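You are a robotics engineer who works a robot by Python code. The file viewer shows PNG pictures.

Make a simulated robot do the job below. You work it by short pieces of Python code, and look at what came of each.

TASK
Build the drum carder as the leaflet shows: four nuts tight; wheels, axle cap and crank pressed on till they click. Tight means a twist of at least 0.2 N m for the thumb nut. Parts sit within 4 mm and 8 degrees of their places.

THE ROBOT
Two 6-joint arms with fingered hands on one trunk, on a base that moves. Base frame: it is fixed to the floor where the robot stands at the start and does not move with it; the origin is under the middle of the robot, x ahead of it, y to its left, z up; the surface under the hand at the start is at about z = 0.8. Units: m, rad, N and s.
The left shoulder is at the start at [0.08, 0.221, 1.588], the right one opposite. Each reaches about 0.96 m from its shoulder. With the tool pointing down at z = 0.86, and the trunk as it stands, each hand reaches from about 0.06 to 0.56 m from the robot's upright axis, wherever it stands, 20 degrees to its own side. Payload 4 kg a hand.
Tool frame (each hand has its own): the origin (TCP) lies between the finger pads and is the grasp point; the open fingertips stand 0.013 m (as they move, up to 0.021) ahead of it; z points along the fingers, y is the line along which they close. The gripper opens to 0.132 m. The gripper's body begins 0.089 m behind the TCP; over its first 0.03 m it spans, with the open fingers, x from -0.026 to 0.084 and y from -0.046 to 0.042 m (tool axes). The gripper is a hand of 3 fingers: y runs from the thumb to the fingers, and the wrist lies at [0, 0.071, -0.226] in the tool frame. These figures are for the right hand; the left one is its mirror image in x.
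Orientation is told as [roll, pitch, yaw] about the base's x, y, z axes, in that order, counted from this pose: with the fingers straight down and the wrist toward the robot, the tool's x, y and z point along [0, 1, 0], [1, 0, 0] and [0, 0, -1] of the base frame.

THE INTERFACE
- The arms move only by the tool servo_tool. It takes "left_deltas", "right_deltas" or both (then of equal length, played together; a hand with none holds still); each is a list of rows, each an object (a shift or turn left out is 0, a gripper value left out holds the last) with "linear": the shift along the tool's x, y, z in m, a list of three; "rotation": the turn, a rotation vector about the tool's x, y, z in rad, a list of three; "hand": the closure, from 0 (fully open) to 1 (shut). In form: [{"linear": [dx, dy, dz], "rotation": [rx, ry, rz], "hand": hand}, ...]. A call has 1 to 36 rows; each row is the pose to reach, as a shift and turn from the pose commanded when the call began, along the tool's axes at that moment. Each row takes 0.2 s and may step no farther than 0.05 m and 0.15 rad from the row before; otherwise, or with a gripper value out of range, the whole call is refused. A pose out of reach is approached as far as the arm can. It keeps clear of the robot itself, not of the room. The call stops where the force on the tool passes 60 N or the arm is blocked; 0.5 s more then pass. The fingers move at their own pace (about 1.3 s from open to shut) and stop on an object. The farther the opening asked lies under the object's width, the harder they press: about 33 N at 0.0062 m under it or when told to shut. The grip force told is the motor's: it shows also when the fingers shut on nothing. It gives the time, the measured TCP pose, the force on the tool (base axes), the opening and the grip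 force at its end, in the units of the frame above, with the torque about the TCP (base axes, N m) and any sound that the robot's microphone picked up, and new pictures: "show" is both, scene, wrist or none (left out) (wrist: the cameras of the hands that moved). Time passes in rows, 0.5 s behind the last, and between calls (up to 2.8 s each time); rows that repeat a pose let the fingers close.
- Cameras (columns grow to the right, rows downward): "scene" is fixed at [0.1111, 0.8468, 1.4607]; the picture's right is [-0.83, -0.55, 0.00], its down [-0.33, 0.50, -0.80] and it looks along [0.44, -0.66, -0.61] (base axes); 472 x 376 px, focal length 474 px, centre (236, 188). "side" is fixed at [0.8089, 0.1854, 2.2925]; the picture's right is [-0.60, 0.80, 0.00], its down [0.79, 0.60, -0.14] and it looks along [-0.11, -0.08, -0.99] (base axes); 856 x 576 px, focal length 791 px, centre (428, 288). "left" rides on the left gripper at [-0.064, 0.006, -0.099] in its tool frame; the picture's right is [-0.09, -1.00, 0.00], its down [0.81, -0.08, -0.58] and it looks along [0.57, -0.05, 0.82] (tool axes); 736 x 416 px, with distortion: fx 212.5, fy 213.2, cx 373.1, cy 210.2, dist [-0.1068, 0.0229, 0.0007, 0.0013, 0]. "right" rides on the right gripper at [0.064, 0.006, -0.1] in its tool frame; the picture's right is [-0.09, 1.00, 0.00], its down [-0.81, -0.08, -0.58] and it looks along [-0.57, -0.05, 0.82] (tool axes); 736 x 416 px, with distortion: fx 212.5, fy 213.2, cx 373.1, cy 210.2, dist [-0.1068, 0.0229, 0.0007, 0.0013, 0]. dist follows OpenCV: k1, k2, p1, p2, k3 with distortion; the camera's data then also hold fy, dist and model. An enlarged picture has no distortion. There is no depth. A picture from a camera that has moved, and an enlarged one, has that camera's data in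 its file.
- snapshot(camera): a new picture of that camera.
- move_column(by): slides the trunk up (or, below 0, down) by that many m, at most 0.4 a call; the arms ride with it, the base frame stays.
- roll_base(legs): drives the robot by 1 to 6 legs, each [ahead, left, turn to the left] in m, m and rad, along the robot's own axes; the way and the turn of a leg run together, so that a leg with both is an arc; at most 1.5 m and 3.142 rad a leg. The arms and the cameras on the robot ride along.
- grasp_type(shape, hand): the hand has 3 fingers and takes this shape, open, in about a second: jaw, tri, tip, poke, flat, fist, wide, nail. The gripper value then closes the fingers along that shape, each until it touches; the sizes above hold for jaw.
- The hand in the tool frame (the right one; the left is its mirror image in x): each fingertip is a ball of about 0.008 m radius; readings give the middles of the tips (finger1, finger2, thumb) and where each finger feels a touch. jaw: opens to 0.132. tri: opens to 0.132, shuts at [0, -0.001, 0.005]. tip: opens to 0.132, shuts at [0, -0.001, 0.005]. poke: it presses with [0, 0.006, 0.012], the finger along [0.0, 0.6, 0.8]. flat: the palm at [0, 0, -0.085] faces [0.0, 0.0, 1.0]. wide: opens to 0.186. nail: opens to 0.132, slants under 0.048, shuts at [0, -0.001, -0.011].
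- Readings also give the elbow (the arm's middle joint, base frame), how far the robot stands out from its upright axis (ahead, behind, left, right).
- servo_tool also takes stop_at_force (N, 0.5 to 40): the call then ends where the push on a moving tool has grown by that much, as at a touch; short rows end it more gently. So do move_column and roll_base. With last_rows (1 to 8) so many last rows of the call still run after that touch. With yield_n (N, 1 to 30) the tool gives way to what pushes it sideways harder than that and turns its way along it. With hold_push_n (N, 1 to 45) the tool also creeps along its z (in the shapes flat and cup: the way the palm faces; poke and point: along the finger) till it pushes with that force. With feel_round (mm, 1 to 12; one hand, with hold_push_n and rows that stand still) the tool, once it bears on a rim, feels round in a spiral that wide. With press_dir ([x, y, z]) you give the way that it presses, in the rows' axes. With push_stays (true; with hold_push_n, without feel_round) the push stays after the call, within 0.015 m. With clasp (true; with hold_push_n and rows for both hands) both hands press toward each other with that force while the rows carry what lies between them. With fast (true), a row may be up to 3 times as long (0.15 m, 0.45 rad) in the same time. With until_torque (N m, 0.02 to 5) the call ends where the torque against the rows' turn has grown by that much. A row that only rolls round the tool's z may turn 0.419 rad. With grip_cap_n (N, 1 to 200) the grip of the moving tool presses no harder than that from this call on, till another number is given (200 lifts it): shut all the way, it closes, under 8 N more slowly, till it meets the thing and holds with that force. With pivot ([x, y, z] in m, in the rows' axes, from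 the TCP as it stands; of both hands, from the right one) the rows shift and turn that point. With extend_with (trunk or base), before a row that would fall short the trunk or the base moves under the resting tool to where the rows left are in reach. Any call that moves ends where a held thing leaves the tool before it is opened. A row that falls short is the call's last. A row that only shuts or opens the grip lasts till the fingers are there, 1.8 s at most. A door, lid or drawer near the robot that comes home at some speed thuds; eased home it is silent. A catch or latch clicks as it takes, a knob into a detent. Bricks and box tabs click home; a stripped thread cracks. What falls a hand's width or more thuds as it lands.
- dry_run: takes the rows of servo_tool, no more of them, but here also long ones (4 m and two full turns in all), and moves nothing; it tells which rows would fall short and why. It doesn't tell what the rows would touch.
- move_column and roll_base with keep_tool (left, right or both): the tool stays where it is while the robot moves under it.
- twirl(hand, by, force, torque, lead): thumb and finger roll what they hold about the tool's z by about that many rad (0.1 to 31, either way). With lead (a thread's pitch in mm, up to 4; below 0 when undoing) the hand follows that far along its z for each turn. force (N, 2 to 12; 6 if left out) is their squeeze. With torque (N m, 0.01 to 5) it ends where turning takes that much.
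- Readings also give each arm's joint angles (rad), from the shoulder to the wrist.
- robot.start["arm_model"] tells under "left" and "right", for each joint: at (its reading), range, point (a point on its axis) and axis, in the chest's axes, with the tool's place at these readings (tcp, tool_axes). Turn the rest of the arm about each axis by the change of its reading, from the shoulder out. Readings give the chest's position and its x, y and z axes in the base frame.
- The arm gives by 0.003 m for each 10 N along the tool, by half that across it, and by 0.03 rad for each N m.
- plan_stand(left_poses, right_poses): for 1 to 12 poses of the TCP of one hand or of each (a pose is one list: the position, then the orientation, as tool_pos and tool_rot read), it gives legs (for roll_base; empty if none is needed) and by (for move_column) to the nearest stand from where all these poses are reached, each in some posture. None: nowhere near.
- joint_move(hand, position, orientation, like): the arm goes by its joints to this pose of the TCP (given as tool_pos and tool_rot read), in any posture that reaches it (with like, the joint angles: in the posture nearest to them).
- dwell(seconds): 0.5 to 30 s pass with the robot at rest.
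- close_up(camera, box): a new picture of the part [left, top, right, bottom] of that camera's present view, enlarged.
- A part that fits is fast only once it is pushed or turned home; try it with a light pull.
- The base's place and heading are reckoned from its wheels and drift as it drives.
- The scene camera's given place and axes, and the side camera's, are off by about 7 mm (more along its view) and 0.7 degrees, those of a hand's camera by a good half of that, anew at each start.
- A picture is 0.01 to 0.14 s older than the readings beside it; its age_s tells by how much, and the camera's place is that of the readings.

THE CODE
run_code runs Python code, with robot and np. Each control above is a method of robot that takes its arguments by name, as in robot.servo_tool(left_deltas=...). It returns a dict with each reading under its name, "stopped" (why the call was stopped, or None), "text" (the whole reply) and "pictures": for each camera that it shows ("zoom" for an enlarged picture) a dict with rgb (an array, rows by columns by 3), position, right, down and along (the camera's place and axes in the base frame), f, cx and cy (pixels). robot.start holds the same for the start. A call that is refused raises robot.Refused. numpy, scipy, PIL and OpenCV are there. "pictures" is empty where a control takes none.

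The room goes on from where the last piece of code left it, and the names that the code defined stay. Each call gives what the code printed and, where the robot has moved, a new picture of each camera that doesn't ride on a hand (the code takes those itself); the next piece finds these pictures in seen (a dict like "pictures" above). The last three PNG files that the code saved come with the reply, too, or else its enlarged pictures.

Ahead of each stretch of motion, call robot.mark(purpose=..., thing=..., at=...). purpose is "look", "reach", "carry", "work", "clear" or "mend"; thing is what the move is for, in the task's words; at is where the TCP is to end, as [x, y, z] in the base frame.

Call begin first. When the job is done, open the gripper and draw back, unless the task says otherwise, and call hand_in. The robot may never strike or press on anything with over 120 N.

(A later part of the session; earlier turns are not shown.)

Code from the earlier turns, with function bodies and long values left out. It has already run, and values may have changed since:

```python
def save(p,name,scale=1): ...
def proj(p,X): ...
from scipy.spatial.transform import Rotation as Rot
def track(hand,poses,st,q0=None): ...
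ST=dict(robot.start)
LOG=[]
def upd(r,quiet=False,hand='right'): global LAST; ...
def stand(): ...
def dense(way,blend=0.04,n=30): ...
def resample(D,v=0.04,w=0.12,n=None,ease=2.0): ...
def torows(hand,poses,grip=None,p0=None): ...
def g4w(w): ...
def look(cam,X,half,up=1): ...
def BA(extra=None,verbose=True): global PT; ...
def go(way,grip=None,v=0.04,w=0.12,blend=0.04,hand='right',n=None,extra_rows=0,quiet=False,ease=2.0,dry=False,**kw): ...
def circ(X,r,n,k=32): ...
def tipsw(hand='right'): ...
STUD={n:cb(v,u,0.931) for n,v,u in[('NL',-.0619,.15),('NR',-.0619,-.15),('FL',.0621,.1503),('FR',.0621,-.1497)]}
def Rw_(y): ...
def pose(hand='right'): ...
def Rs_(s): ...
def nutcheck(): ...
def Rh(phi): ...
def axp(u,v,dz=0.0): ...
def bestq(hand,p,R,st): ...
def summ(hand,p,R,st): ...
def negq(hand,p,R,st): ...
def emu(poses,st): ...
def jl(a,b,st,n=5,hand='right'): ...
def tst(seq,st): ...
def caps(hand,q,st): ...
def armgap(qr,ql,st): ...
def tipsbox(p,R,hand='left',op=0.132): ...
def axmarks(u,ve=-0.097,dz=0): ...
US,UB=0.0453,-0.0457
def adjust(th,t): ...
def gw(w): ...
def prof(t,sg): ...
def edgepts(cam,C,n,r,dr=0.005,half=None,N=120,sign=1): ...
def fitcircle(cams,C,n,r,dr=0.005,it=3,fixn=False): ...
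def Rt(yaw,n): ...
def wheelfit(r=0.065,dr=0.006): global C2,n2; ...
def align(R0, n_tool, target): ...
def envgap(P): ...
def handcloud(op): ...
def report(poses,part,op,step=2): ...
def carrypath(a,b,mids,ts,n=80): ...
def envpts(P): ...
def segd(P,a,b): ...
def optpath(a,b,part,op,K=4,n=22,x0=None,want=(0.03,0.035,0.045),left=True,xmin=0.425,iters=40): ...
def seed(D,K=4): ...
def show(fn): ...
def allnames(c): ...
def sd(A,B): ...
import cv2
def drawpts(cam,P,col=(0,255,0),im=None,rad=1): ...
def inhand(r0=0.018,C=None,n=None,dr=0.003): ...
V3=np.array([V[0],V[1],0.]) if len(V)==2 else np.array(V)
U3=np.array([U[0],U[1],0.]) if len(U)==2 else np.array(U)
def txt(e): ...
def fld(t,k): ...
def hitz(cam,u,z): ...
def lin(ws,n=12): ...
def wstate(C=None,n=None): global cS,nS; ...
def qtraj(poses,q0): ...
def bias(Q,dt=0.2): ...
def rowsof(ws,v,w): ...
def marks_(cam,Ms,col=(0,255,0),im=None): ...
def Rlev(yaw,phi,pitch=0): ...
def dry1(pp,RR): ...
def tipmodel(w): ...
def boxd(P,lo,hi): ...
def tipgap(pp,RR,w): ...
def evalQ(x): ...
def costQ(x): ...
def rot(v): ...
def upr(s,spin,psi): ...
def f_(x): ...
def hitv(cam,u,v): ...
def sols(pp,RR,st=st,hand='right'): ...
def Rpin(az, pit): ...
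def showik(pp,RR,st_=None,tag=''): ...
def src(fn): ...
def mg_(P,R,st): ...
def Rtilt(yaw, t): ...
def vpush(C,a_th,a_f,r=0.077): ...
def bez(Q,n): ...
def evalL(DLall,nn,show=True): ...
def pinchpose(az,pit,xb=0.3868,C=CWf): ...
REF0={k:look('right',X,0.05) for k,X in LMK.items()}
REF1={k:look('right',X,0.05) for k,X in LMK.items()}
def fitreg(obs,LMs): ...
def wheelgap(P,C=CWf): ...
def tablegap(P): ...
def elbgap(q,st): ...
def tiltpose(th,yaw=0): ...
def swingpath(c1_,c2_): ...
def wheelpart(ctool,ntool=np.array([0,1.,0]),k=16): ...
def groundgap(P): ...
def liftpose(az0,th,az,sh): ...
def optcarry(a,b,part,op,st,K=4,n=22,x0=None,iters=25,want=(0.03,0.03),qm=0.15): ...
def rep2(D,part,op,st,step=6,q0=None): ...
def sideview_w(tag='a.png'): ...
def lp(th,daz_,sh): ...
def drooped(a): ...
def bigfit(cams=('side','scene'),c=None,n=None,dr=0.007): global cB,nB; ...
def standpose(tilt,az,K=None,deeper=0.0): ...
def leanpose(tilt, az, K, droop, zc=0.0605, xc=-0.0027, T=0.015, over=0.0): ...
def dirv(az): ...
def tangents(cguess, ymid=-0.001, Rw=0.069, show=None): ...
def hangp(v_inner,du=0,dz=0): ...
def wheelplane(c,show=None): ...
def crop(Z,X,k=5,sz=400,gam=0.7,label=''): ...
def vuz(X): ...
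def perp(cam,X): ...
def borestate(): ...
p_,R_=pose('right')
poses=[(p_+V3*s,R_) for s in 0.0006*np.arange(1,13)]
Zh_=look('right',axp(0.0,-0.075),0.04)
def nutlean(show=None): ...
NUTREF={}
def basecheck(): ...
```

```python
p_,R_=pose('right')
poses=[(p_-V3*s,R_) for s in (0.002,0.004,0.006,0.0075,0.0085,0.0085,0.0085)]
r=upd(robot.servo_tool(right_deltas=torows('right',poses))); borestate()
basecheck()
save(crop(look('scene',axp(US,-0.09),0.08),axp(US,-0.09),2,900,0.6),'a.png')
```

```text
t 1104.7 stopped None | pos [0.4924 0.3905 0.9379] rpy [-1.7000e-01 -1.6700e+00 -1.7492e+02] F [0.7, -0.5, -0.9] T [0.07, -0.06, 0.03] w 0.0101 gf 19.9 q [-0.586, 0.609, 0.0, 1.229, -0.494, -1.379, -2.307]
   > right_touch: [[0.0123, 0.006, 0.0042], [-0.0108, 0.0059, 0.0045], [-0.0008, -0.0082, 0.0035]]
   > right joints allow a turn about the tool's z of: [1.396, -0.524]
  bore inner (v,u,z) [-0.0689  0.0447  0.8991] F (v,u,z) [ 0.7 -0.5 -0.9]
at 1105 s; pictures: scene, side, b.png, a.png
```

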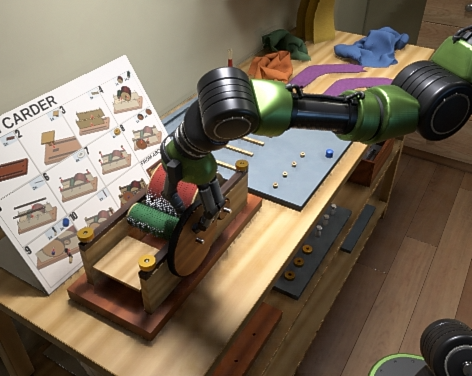

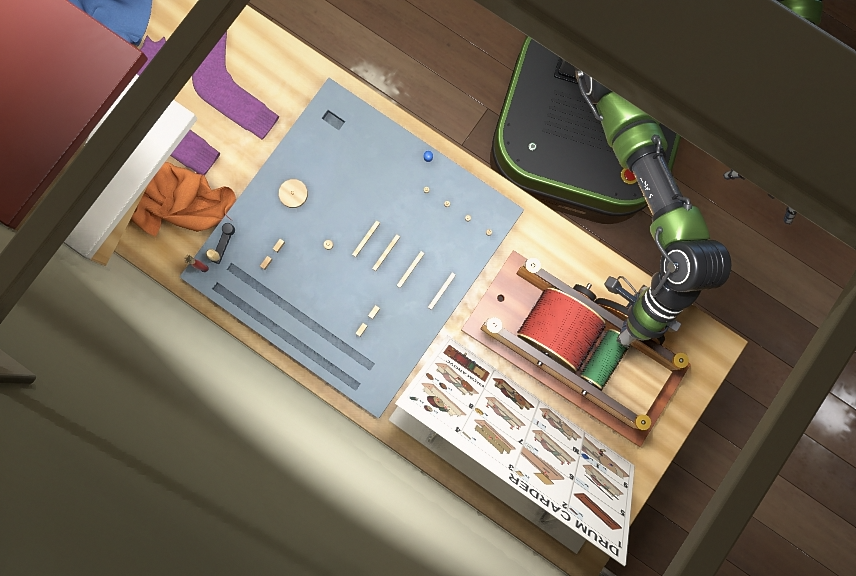

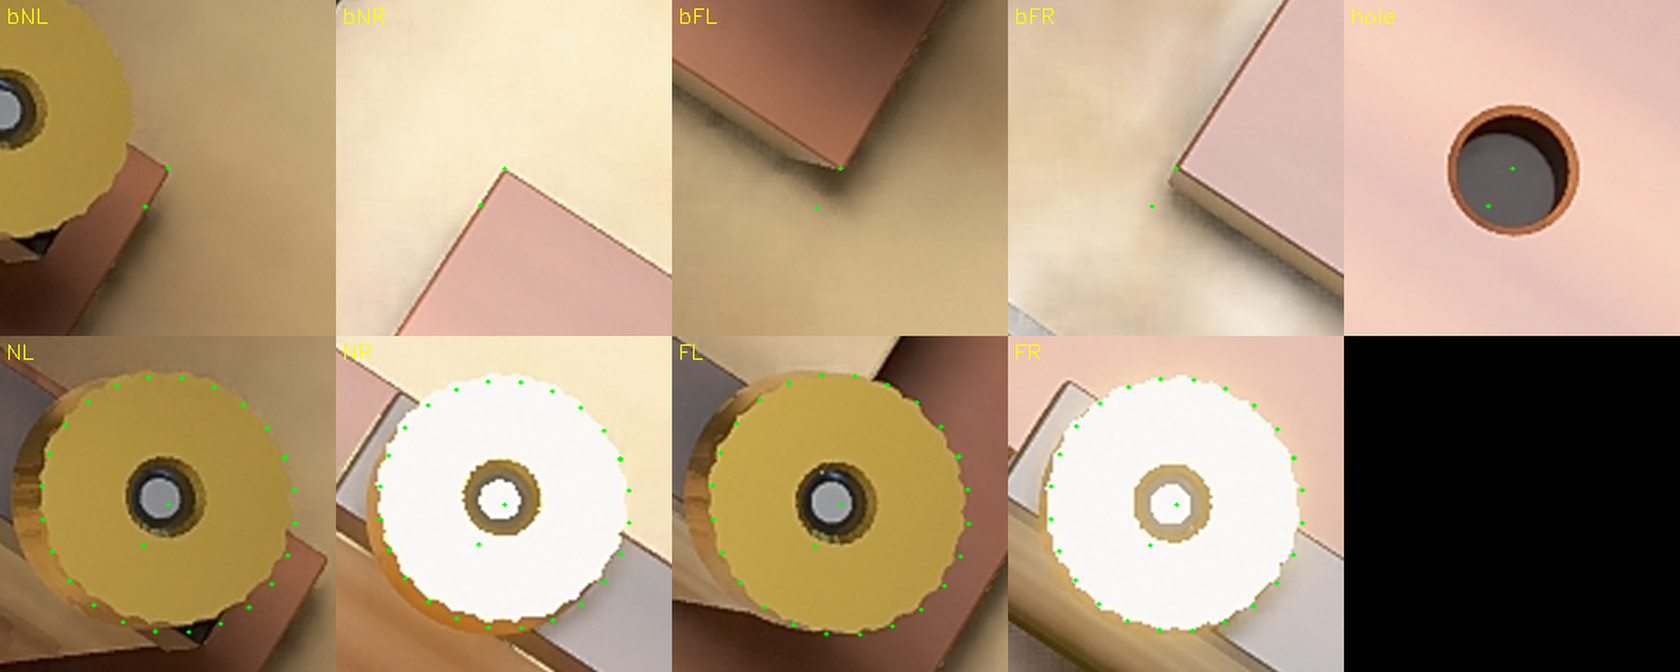

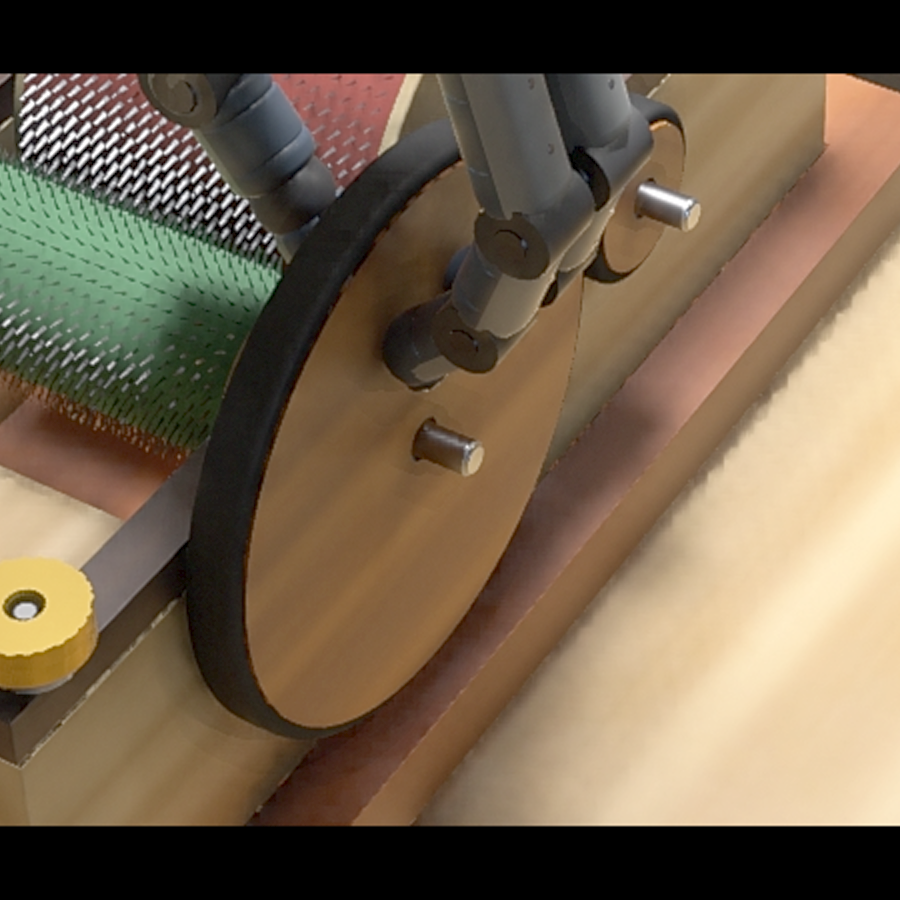

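```python
ZA_=crop(look('scene',axp(US,-0.09),0.02),axp(US,-0.09),3.5,500,0.6,'neutral')
p_,R_=pose('right')
poses=[(p_-V3*s,R_) for s in (0.0015,0.003,0.0045,0.0045,0.0045,0.0045)]
r=upd(robot.servo_tool(right_deltas=torows('right',poses))); borestate()
basecheck()
ZB_=crop(look('scene',axp(US,-0.09),0.02),axp(US,-0.09),3.5,500,0.6,'pulled'); save(np.hstack([ZA_['rgb'],ZB_['rgb']]),'a.png',1.4)
```

```text
t 1106.2 stopped None | pos [0.4878 0.391  0.9378] rpy [-9.0000e-02 -1.7700e+00 -1.7489e+02] F [2.8, -0.1, -1.3] T [-0.01, -0.06, 0.0] w 0.0103 gf 20.6 q [-0.592, 0.602, 0.0, 1.241, -0.497, -1.388, -2.304]
   > right_touch: [[0.0125, 0.0062, 0.0039], [-0.0114, 0.006, 0.0039], [0.0001, -0.008, 0.0049]]
   > right joints allow a turn about the tool's z of: [1.396, -0.524]
  bore inner (v,u,z) [-0.0735  0.0455  0.899 ] F (v,u,z) [ 2.8 -0.3 -1.3]
at 1106 s; pictures: scene, side, b.png, a.png
```

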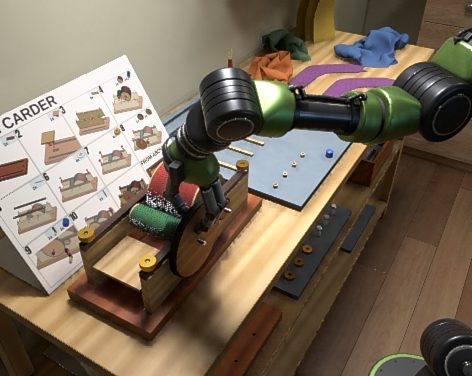

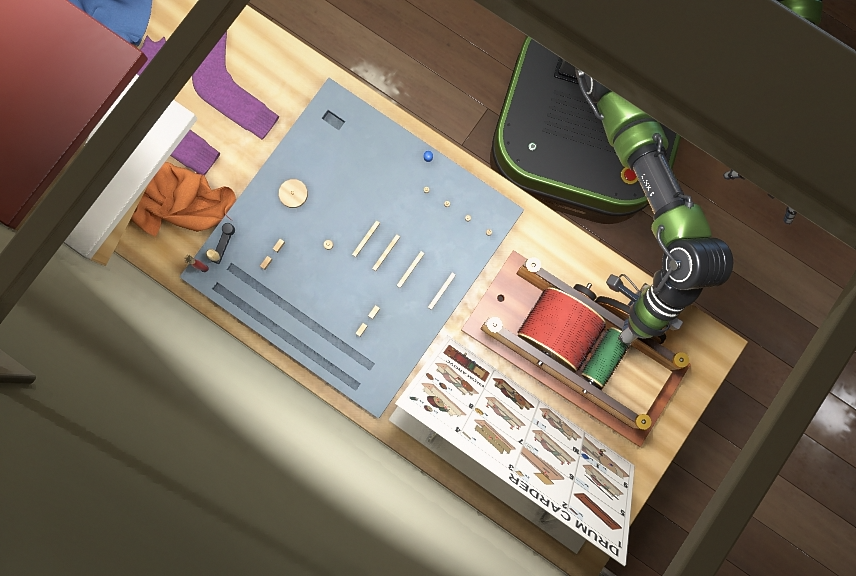

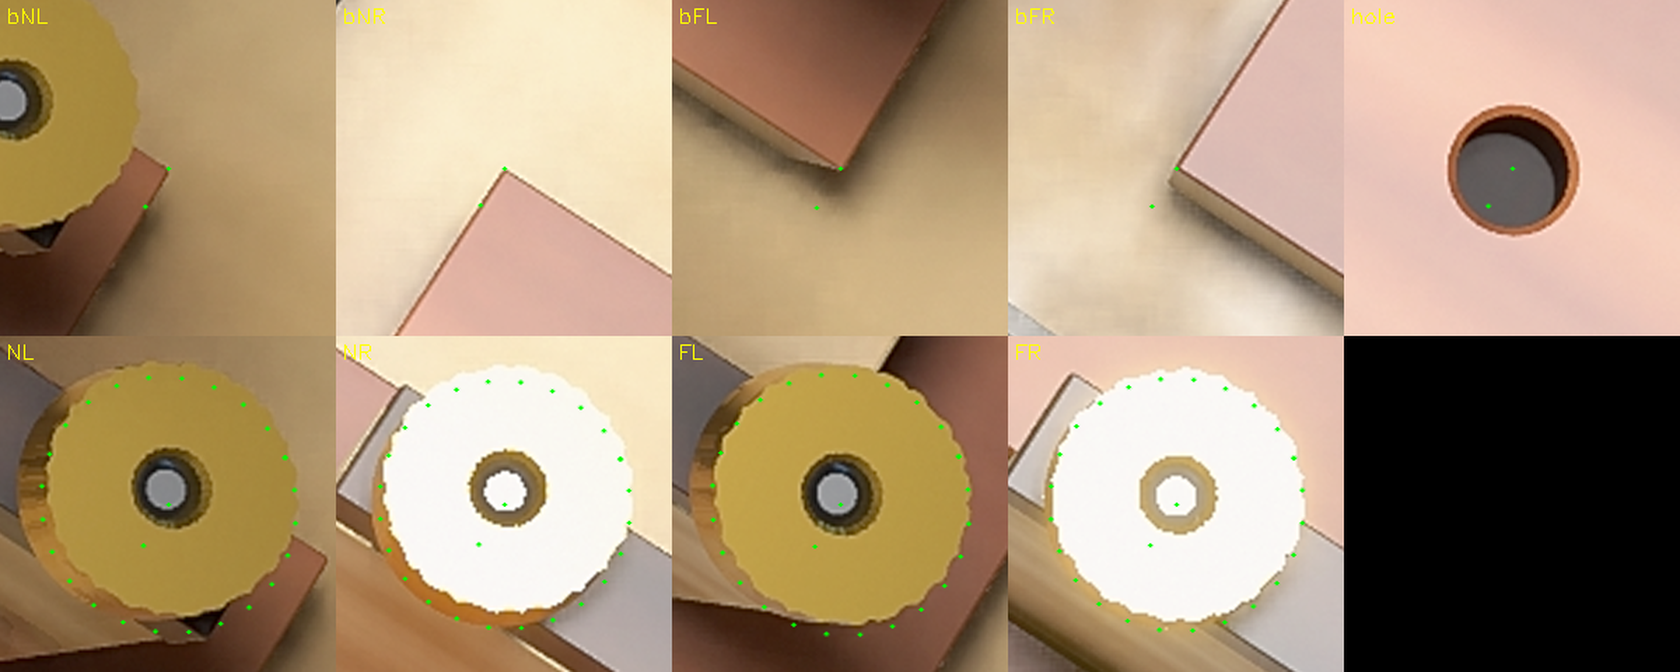

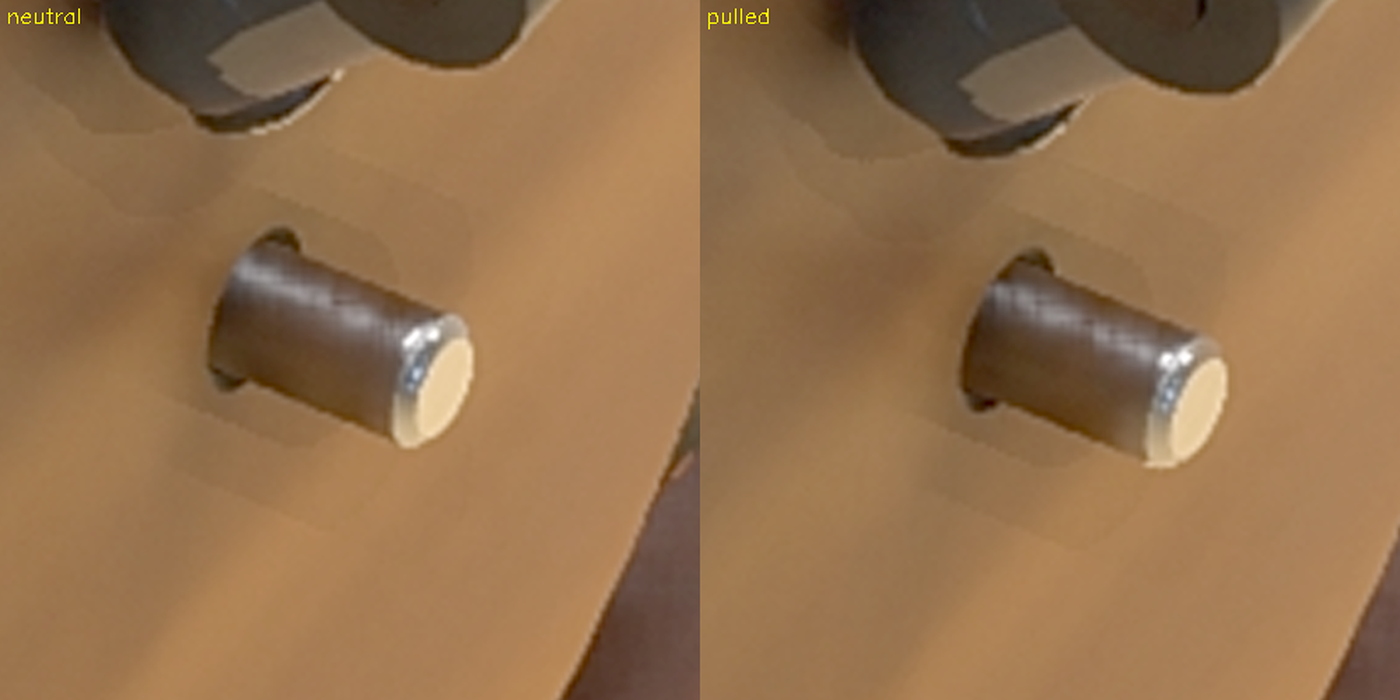

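```python
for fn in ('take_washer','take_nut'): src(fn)
last_=None
for t in LOG:
    sh_=fld(t,'right_shape')
    if sh_!=last_: print(fld(t,'time_s'),sh_); last_=sh_
n_=0
for t in LOG:
    if fld(t,'right_shape')=='nail' and n_<40:
        n_+=1
        if n_%2: print(fld(t,'time_s'),fld(t,'right_grip_width'),fld(t,'right_gripper_force'),fld(t,'right_tool_pos'),fld(t,'right_fingertips'),fld(t,'right_touch'))
XC=np.array([0.450,-0.084,0.8172])
ims=[]
for Z in (look('scene',XC+[0,0,0.009],0.02),look('side',XC+[0,0,0.009],0.02),REF0['cap'],REF1['cap']):
    k_=250/(Z['f']*0.018/np.linalg.norm(XC-Z['position']))
    C_=crop(Z,XC+[0,0,0.009],k_,440,0.8); ims.append(marks_(C_,[circ(XC,0.009,[0,0,1],24),circ(XC+[0,0,0.015],0.009,[0,0,1],24),[XC+[0,0,0.018]]]))
save(np.hstack(ims),'a.png')
```

```text
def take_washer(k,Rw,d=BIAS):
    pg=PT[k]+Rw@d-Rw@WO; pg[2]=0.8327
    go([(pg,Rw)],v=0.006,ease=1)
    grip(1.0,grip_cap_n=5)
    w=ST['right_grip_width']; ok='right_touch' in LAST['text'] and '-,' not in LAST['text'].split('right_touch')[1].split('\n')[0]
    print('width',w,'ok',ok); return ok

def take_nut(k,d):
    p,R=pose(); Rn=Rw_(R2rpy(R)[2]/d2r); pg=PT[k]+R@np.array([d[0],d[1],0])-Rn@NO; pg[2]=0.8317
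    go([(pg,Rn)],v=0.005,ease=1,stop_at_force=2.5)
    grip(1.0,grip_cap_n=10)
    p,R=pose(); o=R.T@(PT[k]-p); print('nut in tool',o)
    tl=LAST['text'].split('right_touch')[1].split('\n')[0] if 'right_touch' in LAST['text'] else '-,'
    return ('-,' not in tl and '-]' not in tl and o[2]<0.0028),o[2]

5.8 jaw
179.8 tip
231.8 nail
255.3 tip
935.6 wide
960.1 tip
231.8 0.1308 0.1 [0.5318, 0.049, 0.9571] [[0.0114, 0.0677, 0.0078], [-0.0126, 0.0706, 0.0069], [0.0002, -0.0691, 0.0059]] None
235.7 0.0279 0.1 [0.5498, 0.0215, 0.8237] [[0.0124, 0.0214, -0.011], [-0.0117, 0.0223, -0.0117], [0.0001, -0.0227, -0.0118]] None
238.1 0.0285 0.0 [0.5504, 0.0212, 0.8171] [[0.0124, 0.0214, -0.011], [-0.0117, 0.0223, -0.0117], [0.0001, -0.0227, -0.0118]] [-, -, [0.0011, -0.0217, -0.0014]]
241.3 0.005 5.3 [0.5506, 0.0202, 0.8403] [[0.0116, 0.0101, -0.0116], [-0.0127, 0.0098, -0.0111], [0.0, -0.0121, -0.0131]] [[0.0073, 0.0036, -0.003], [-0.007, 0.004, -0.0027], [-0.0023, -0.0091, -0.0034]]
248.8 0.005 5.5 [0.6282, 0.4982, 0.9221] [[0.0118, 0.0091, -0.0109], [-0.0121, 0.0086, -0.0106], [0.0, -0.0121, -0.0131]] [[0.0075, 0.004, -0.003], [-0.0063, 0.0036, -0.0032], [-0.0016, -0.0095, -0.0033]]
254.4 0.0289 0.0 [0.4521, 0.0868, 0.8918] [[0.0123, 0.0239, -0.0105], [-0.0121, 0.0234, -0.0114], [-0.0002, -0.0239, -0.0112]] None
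at 1106 s; pictures: a.png
```

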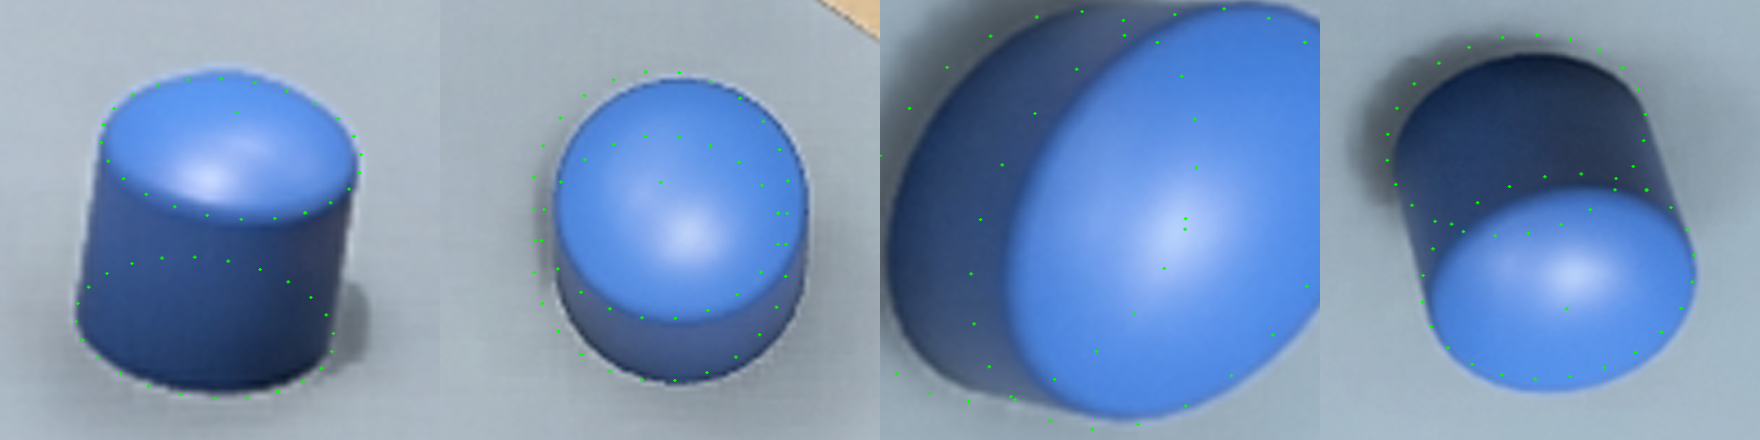

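```python
p_,R_=pose('right'); pn=p_+V3*0.0035
XC=np.array([0.4505,-0.0835,0.8172])
RC=Rw_(125)@Rot.from_rotvec([np.radians(-2),0,0]).as_matrix(); print('thumb z',(RC@[0,-0.017,0.0135])[2],'finger z',(RC@[0,0.012,0.0147])[2])
capc=np.array([0,0.0012,0.0])   # cap axis in the tool frame when three balls hold it
HOVC=(XC+[0,0,0.045]-RC@capc,RC)
way=[(pn+[0,0,0.058],R_),(np.array([0.445,0.25,0.995]),Rw_(170)),(np.array([0.447,-0.045,0.93]),Rw_(130)),HOVC]
poses=resample(dense([(pn,R_)]+way,[0.012,0.08,0.05]),0.036,0.1,None,2.5); print(len(poses))
m_,Q_=track('right',poses,stand(),ST['right_joint angles']); print(m_)
def bigwheelgap(P):
    q=np.array([vuz(x) for x in P]); d=np.stack([np.hypot(q[:,1]-US,q[:,2]-0.8993)-0.069,np.abs(q[:,0]+0.0765)-0.0075],1); return np.linalg.norm(np.maximum(d,0),axis=1)+np.minimum(d.max(1),0)
TM_=tipmodel(0.028)
for (p,R),q in list(zip(poses,Q_))[:12]:
    P=p+TM_[:,:3]@R.T; print(np.round(p,3),'wheel %.4f'%(bigwheelgap(P)-TM_[:,3]).min(),'carder %.4f'%(envpts(P)[1]-TM_[:,3]).min(),'elb %.2f'%elbgap(q,stand()))
```

```text
thumb z -0.014085067608700312 finger z -0.014272251196750699
19
0.21569131601515057
[0.491 0.391 0.945] wheel 0.0053 carder -0.0047 elb 0.27
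[0.491 0.391 0.966] wheel 0.0053 carder 0.0138 elb 0.27
[0.489 0.383 0.996] wheel 0.0149 carder 0.0164 elb 0.27
[0.478 0.35  0.996] wheel 0.0218 carder 0.0171 elb 0.25
[0.467 0.317 0.995] wheel 0.0409 carder 0.0265 elb 0.23
[0.458 0.283 0.994] wheel 0.0664 carder 0.0364 elb 0.21
[0.451 0.249 0.991] wheel 0.0956 carder 0.0444 elb 0.20
[0.447 0.215 0.986] wheel 0.1200 carder 0.0479 elb 0.18
[0.446 0.181 0.98 ] wheel 0.1445 carder 0.0470 elb 0.17
[0.446 0.147 0.972] wheel 0.1704 carder 0.0610 elb 0.16
[0.446 0.113 0.965] wheel 0.1951 carder 0.0866 elb 0.15
[0.446 0.08  0.957] wheel 0.2212 carder 0.1045 elb 0.14
at 1106 s; pictures: none, as the robot has not moved
```

```python
robot.mark(purpose='clear',thing='big wheel',at=[float(x) for x in pn+[0,0,0.058]])
allp=[(p_+V3*0.002,R_),(p_+V3*0.004,R_),(p_+V3*0.004,R_)]+[(p+V3*0.001,R) for p,R in poses]
gs_=[None,None]+[g4w(0.028)]*(len(allp)-2)
rows=torows('right',allp,gs_); d=robot.dry_run(right_deltas=rows)['text']; print(d[:40]); assert d.startswith('every row')
robot.mark(purpose='reach',thing='axle cap',at=[float(x) for x in XC+[0,0,0.015]])
r=upd(robot.servo_tool(right_deltas=rows)); print(ST['right_fingertips'])
basecheck()
Zh_=look('right',XC+[0,0,0.01],0.02); 
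save(marks_(crop(Zh_,XC+[0,0,0.009],2,700,0.8),[circ(XC,0.009,[0,0,1],24),circ(XC+[0,0,0.015],0.009,[0,0,1],24)]),'a.png')
save(crop(look('scene',axp(0,-0.085),0.1),axp(0,-0.085),2.2,900,0.6),'c.png')
```

```text
every row is in reach
right fingertips a
t 1112.6 stopped None | pos [ 0.4515 -0.084   0.8604] rpy [  0.13  -2.12 125.03] F [-0.1, 0.0, -0.7] T [-0.02, -0.01, 0.0] w 0.0281 gf 0.1 q [0.185, -0.105, 0.0, 1.981, -0.59, -1.559, -2.101]
   > right joints allow a turn about the tool's z of: [0.698, -0.873]
[[0.0122, 0.0219, 0.0048], [-0.0121, 0.0222, 0.0053], [0.0, -0.0231, 0.0029]]
at 1113 s; pictures: scene, side, b.png, a.png, c.png
```

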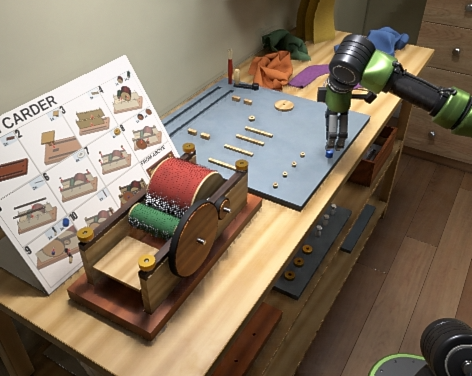

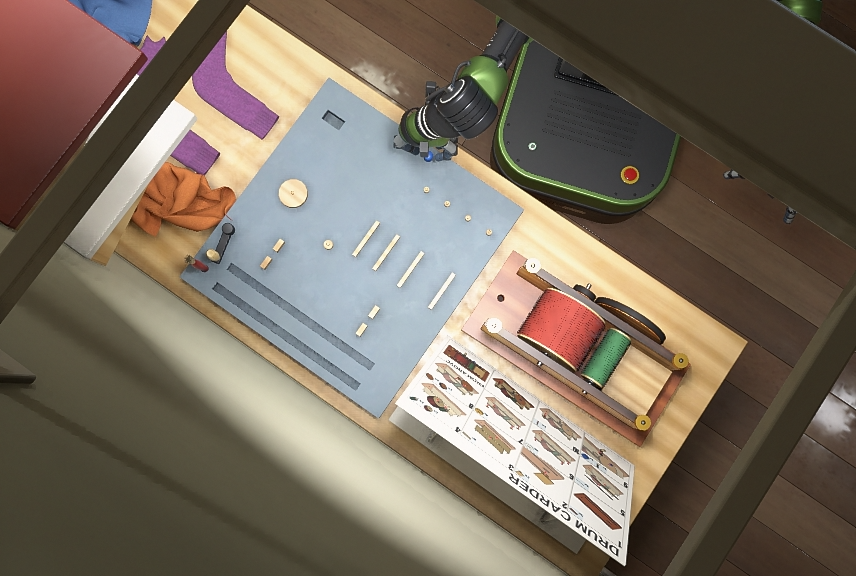

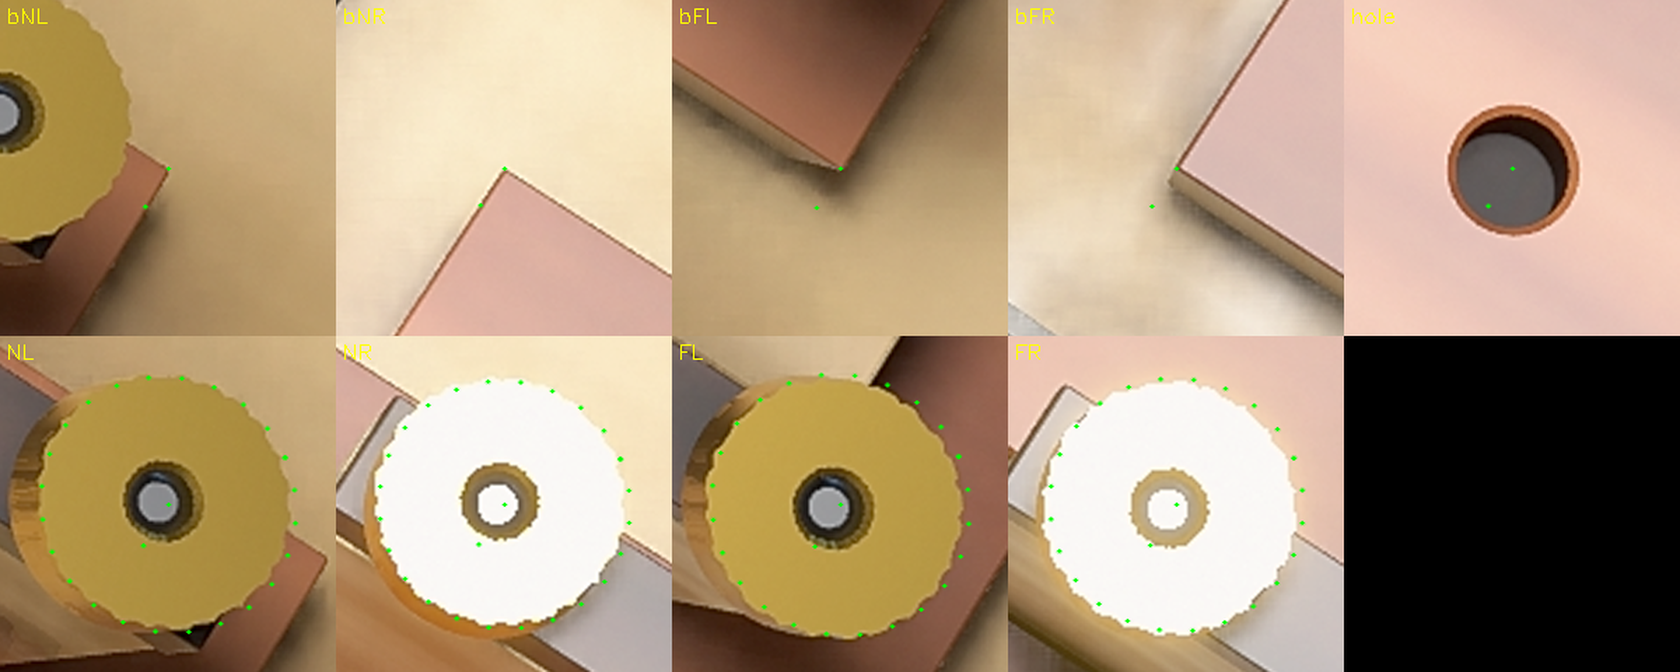

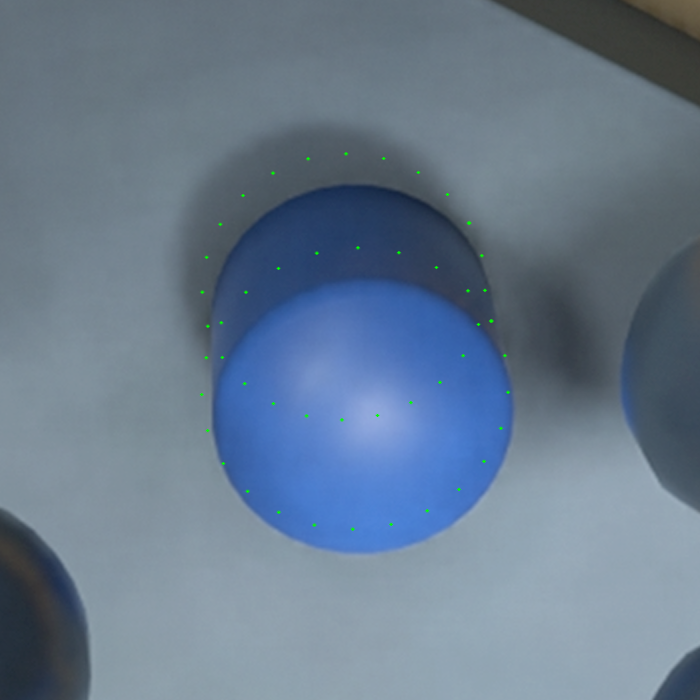

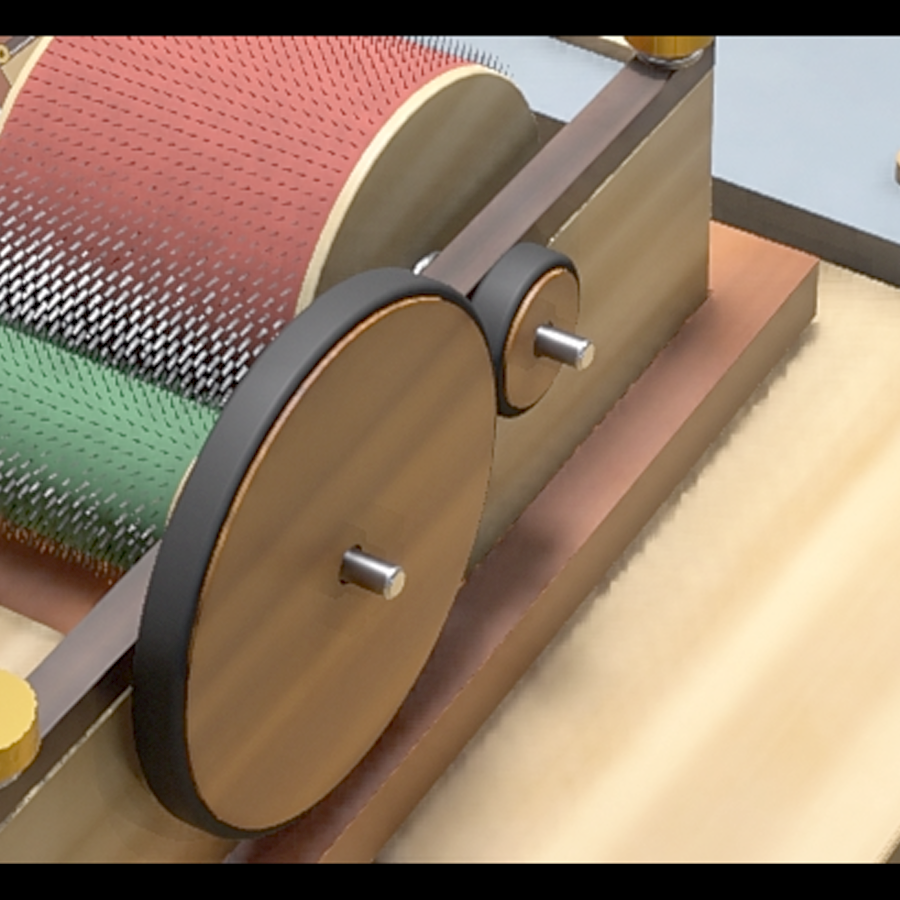

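```python
Cc_=crop(Zh_,XC+[0,0,0.009],2,700,0.8); Xs=hitz(Cc_,np.array([363,416.]),0.8322); print(Xs)
XC=np.array([Xs[0],Xs[1],0.8172]); pg=XC-RC@capc; pg[2]=0.8322
p_,R_=pose('right'); zs=[0.853,0.844,0.838,0.8352,0.8335,0.8322]
poses=[(np.array([*(p_[:2]+(pg[:2]-p_[:2])*min(1,(i+1)/2)),z]),RC) for i,z in enumerate(zs)]
r=upd(robot.servo_tool(right_deltas=torows('right',poses,g4w(0.0235)),stop_at_force=2)); print(ST['right_fingertips'])
Zh_=look('right',XC+[0,0,0.005],0.028); save(marks_(Zh_,[circ(XC,0.00875,[0,0,1],24),circ(XC+[0,0,0.015],0.00875,[0,0,1],24),tipsw()]),'a.png',1.6)
save(crop(look('scene',XC+[0,0,0.01],0.03),XC+[0,0,0.01],5,800,0.7),'b.png')
```

```text
[ 0.45155684 -0.08232614  0.8322    ]
t 1114.5 stopped None | pos [ 0.4516 -0.0827  0.8325] rpy [ 1.0000e-02 -2.1600e+00  1.2505e+02] F [0.9, 0.8, 0.5] T [0.0, 0.02, -0.01] w 0.023 gf 0.0 q [0.182, -0.113, 0.0, 1.909, -0.593, -1.492, -2.053]
   > right_touch: [-, -, [0.0002, -0.0221, 0.0157]]
   > right joints allow a turn about the tool's z of: [0.698, -0.873]
[[0.0123, 0.0203, 0.006], [-0.0119, 0.0197, 0.0063], [-0.0006, -0.021, 0.0042]]
at 1114 s; pictures: scene, side, a.png, b.png
```

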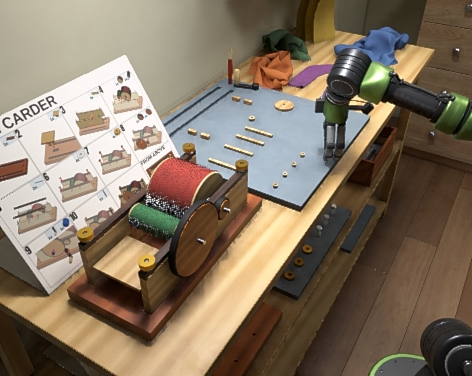

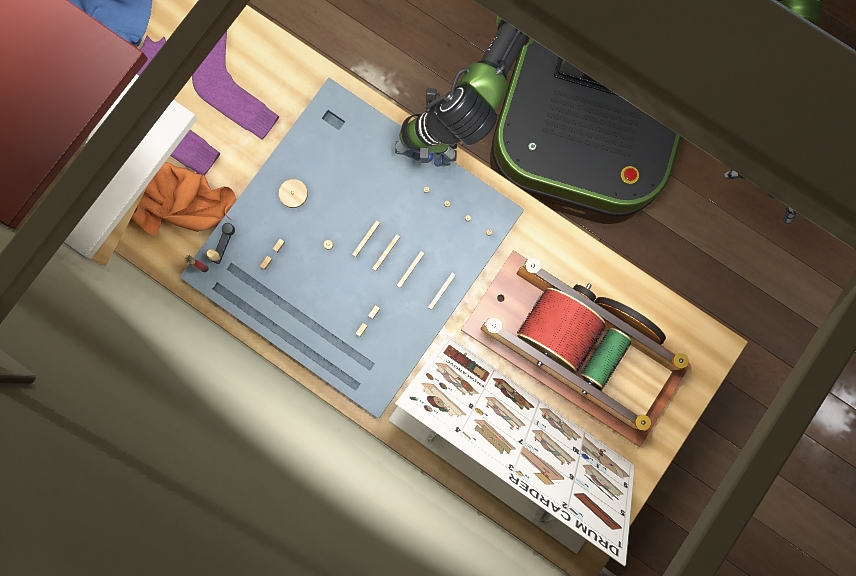

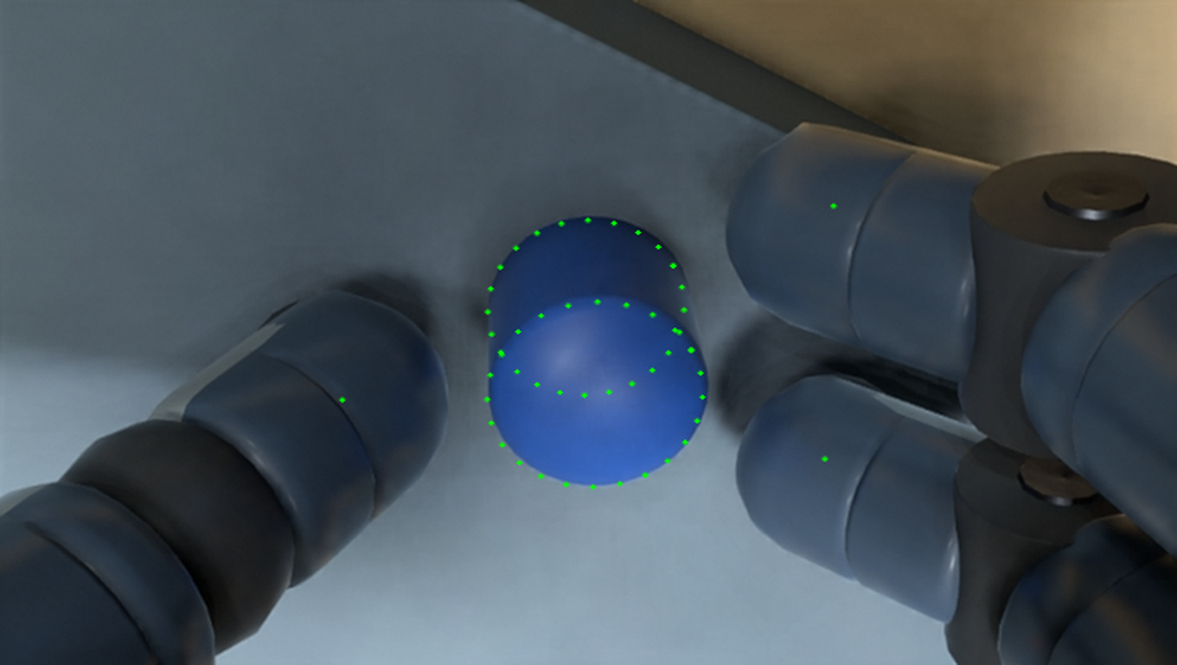

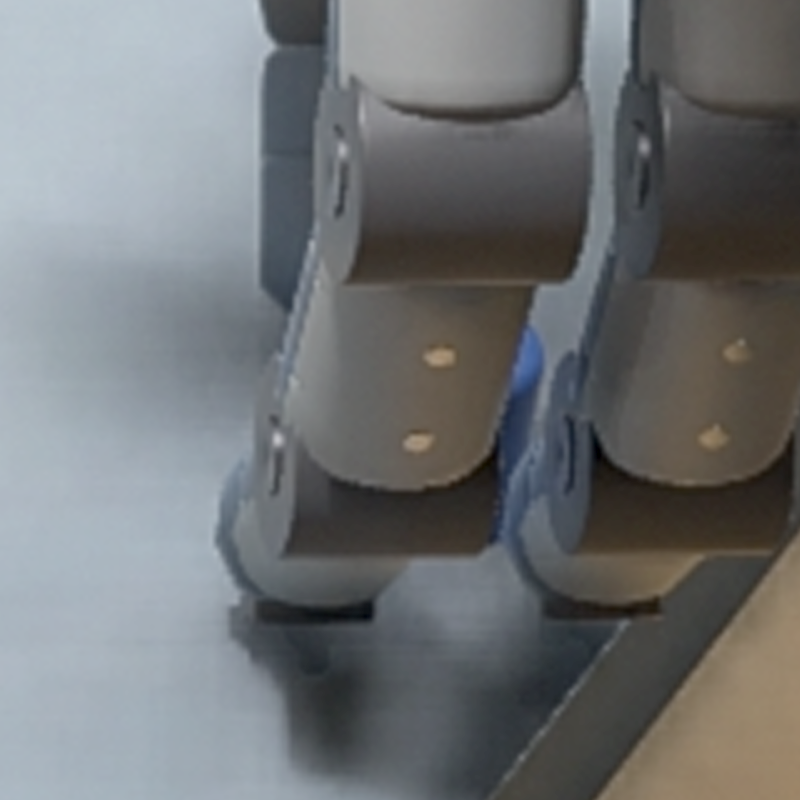

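```python
up_=RC.T@np.array([0,0,0.0003])
r=upd(robot.servo_tool(right_deltas=[{'linear':list(map(float,up_)),'hand':1.0}]*3,grip_cap_n=4)); print(ST['right_fingertips'])
def capview(tag='a.png',c=None,n=None,extra=[]):
    p,R=pose('right'); c=capB if c is None else c; n=capN if n is None else n
    Z=look('right',p+R@np.array([0,0,0.01]),0.022)
    im=marks_(Z,[circ(p+R@c,0.00875,R@n,24),circ(p+R@(c-n*0.015),0.00875,R@n,24)]+extra); save(np.clip(255*(im/255.)**0.8,0,255).astype(np.uint8),tag,1.6); return Z
p_,R_=pose('right'); capB=R_.T@(XC-p_); capN=R_.T@np.array([0,0,-1.]); print(capB,capN)
Zcap0=capview()
```

```text
t 1115.6 stopped None | pos [ 0.4515 -0.0827  0.8323] rpy [ 2.0000e-02 -2.1600e+00  1.2504e+02] F [-1.1, 0.1, 0.7] T [0.03, 0.01, 0.01] w 0.007 gf 4.1 q [0.182, -0.113, 0.0, 1.909, -0.593, -1.492, -2.053]
   > right_touch: [[0.007, 0.0069, 0.0048], [-0.0073, 0.0071, 0.0047], [-0.0006, -0.0073, 0.0042]]
   > right joints allow a turn about the tool's z of: [0.698, -0.873]
[[0.0125, 0.0108, 0.0064], [-0.0118, 0.0112, 0.0039], [-0.0009, -0.0143, 0.0042]]
[-0.00021789 -0.00030327  0.01513246] [-3.53530525e-04 -3.77481862e-02  9.99287221e-01]
at 1116 s; pictures: scene, side, a.png
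```

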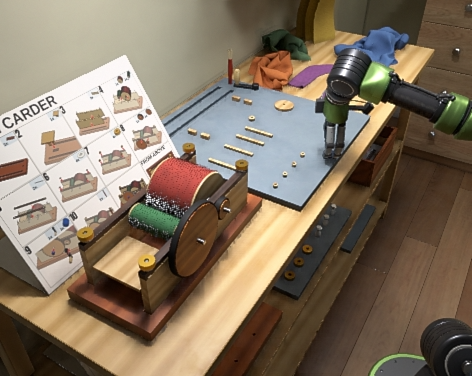

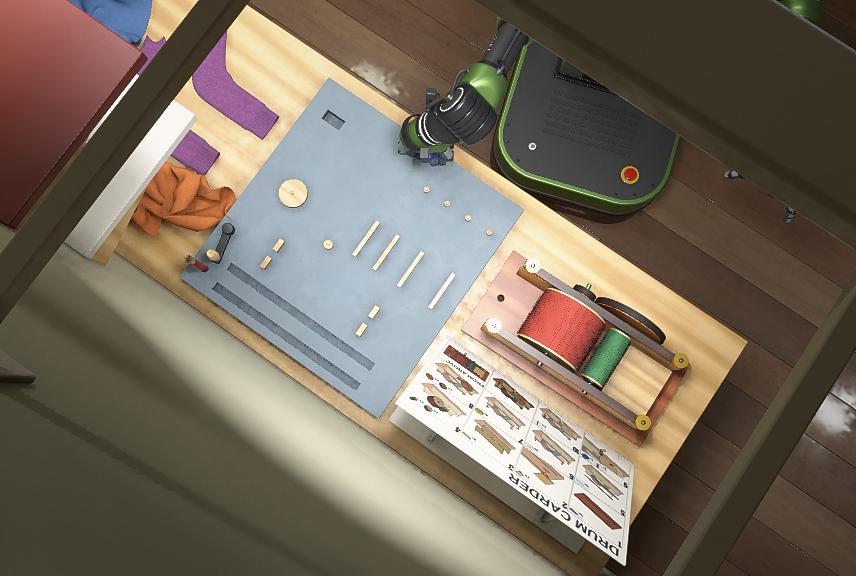

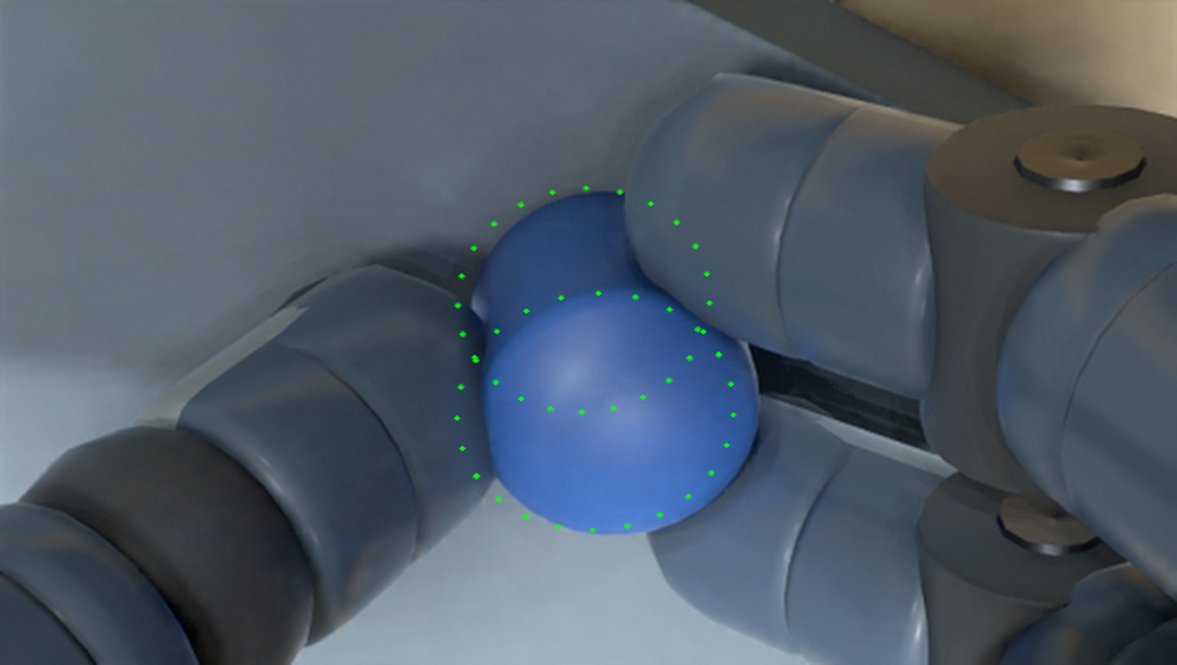

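```python
robot.mark(purpose='carry',thing='axle cap',at=[float(x) for x in axp(US,-0.099)])
p_,R_=pose('right'); r=go([(p_+[0,0,0.022],R_)],v=0.008,ease=1.5); print(ST['right_fingertips'])
capB=np.array([-0.0004,0.0007,0.0151]); capN=np.array([0,-0.07,0.997])
Zcap1=capview()
def bluemask(Z):
    im=Z['rgb'].astype(float); return ((im[...,2]-im[...,0])/(im.sum(2)+20))
m0,m1=bluemask(Zcap0)>0.27,bluemask(Zcap1)>0.27
for m in (m0,m1): yy,xx=np.nonzero(m); print(m.sum(),xx.min(),xx.max(),yy.min(),yy.max())
```

```text
t 1117.0 stopped None | pos [ 0.4512 -0.0838  0.8543] rpy [ -0.    -2.07 124.98] F [0.0, 0.1, 0.0] T [0.01, 0.01, 0.01] w 0.0074 gf 3.6 q [0.182, -0.106, 0.0, 1.965, -0.592, -1.545, -2.087]
   > right_touch: [[0.0072, 0.0067, 0.0047], [-0.0073, 0.0073, 0.0049], [-0.0001, -0.0055, 0.0036]]
   > right joints allow a turn about the tool's z of: [0.698, -0.873]
[[0.0117, 0.012, 0.0051], [-0.0118, 0.0112, 0.0039], [-0.0008, -0.0132, 0.0037]]
24008 100 504 120 398
23049 60 484 123 413
at 1117 s; pictures: scene, side, a.png
```

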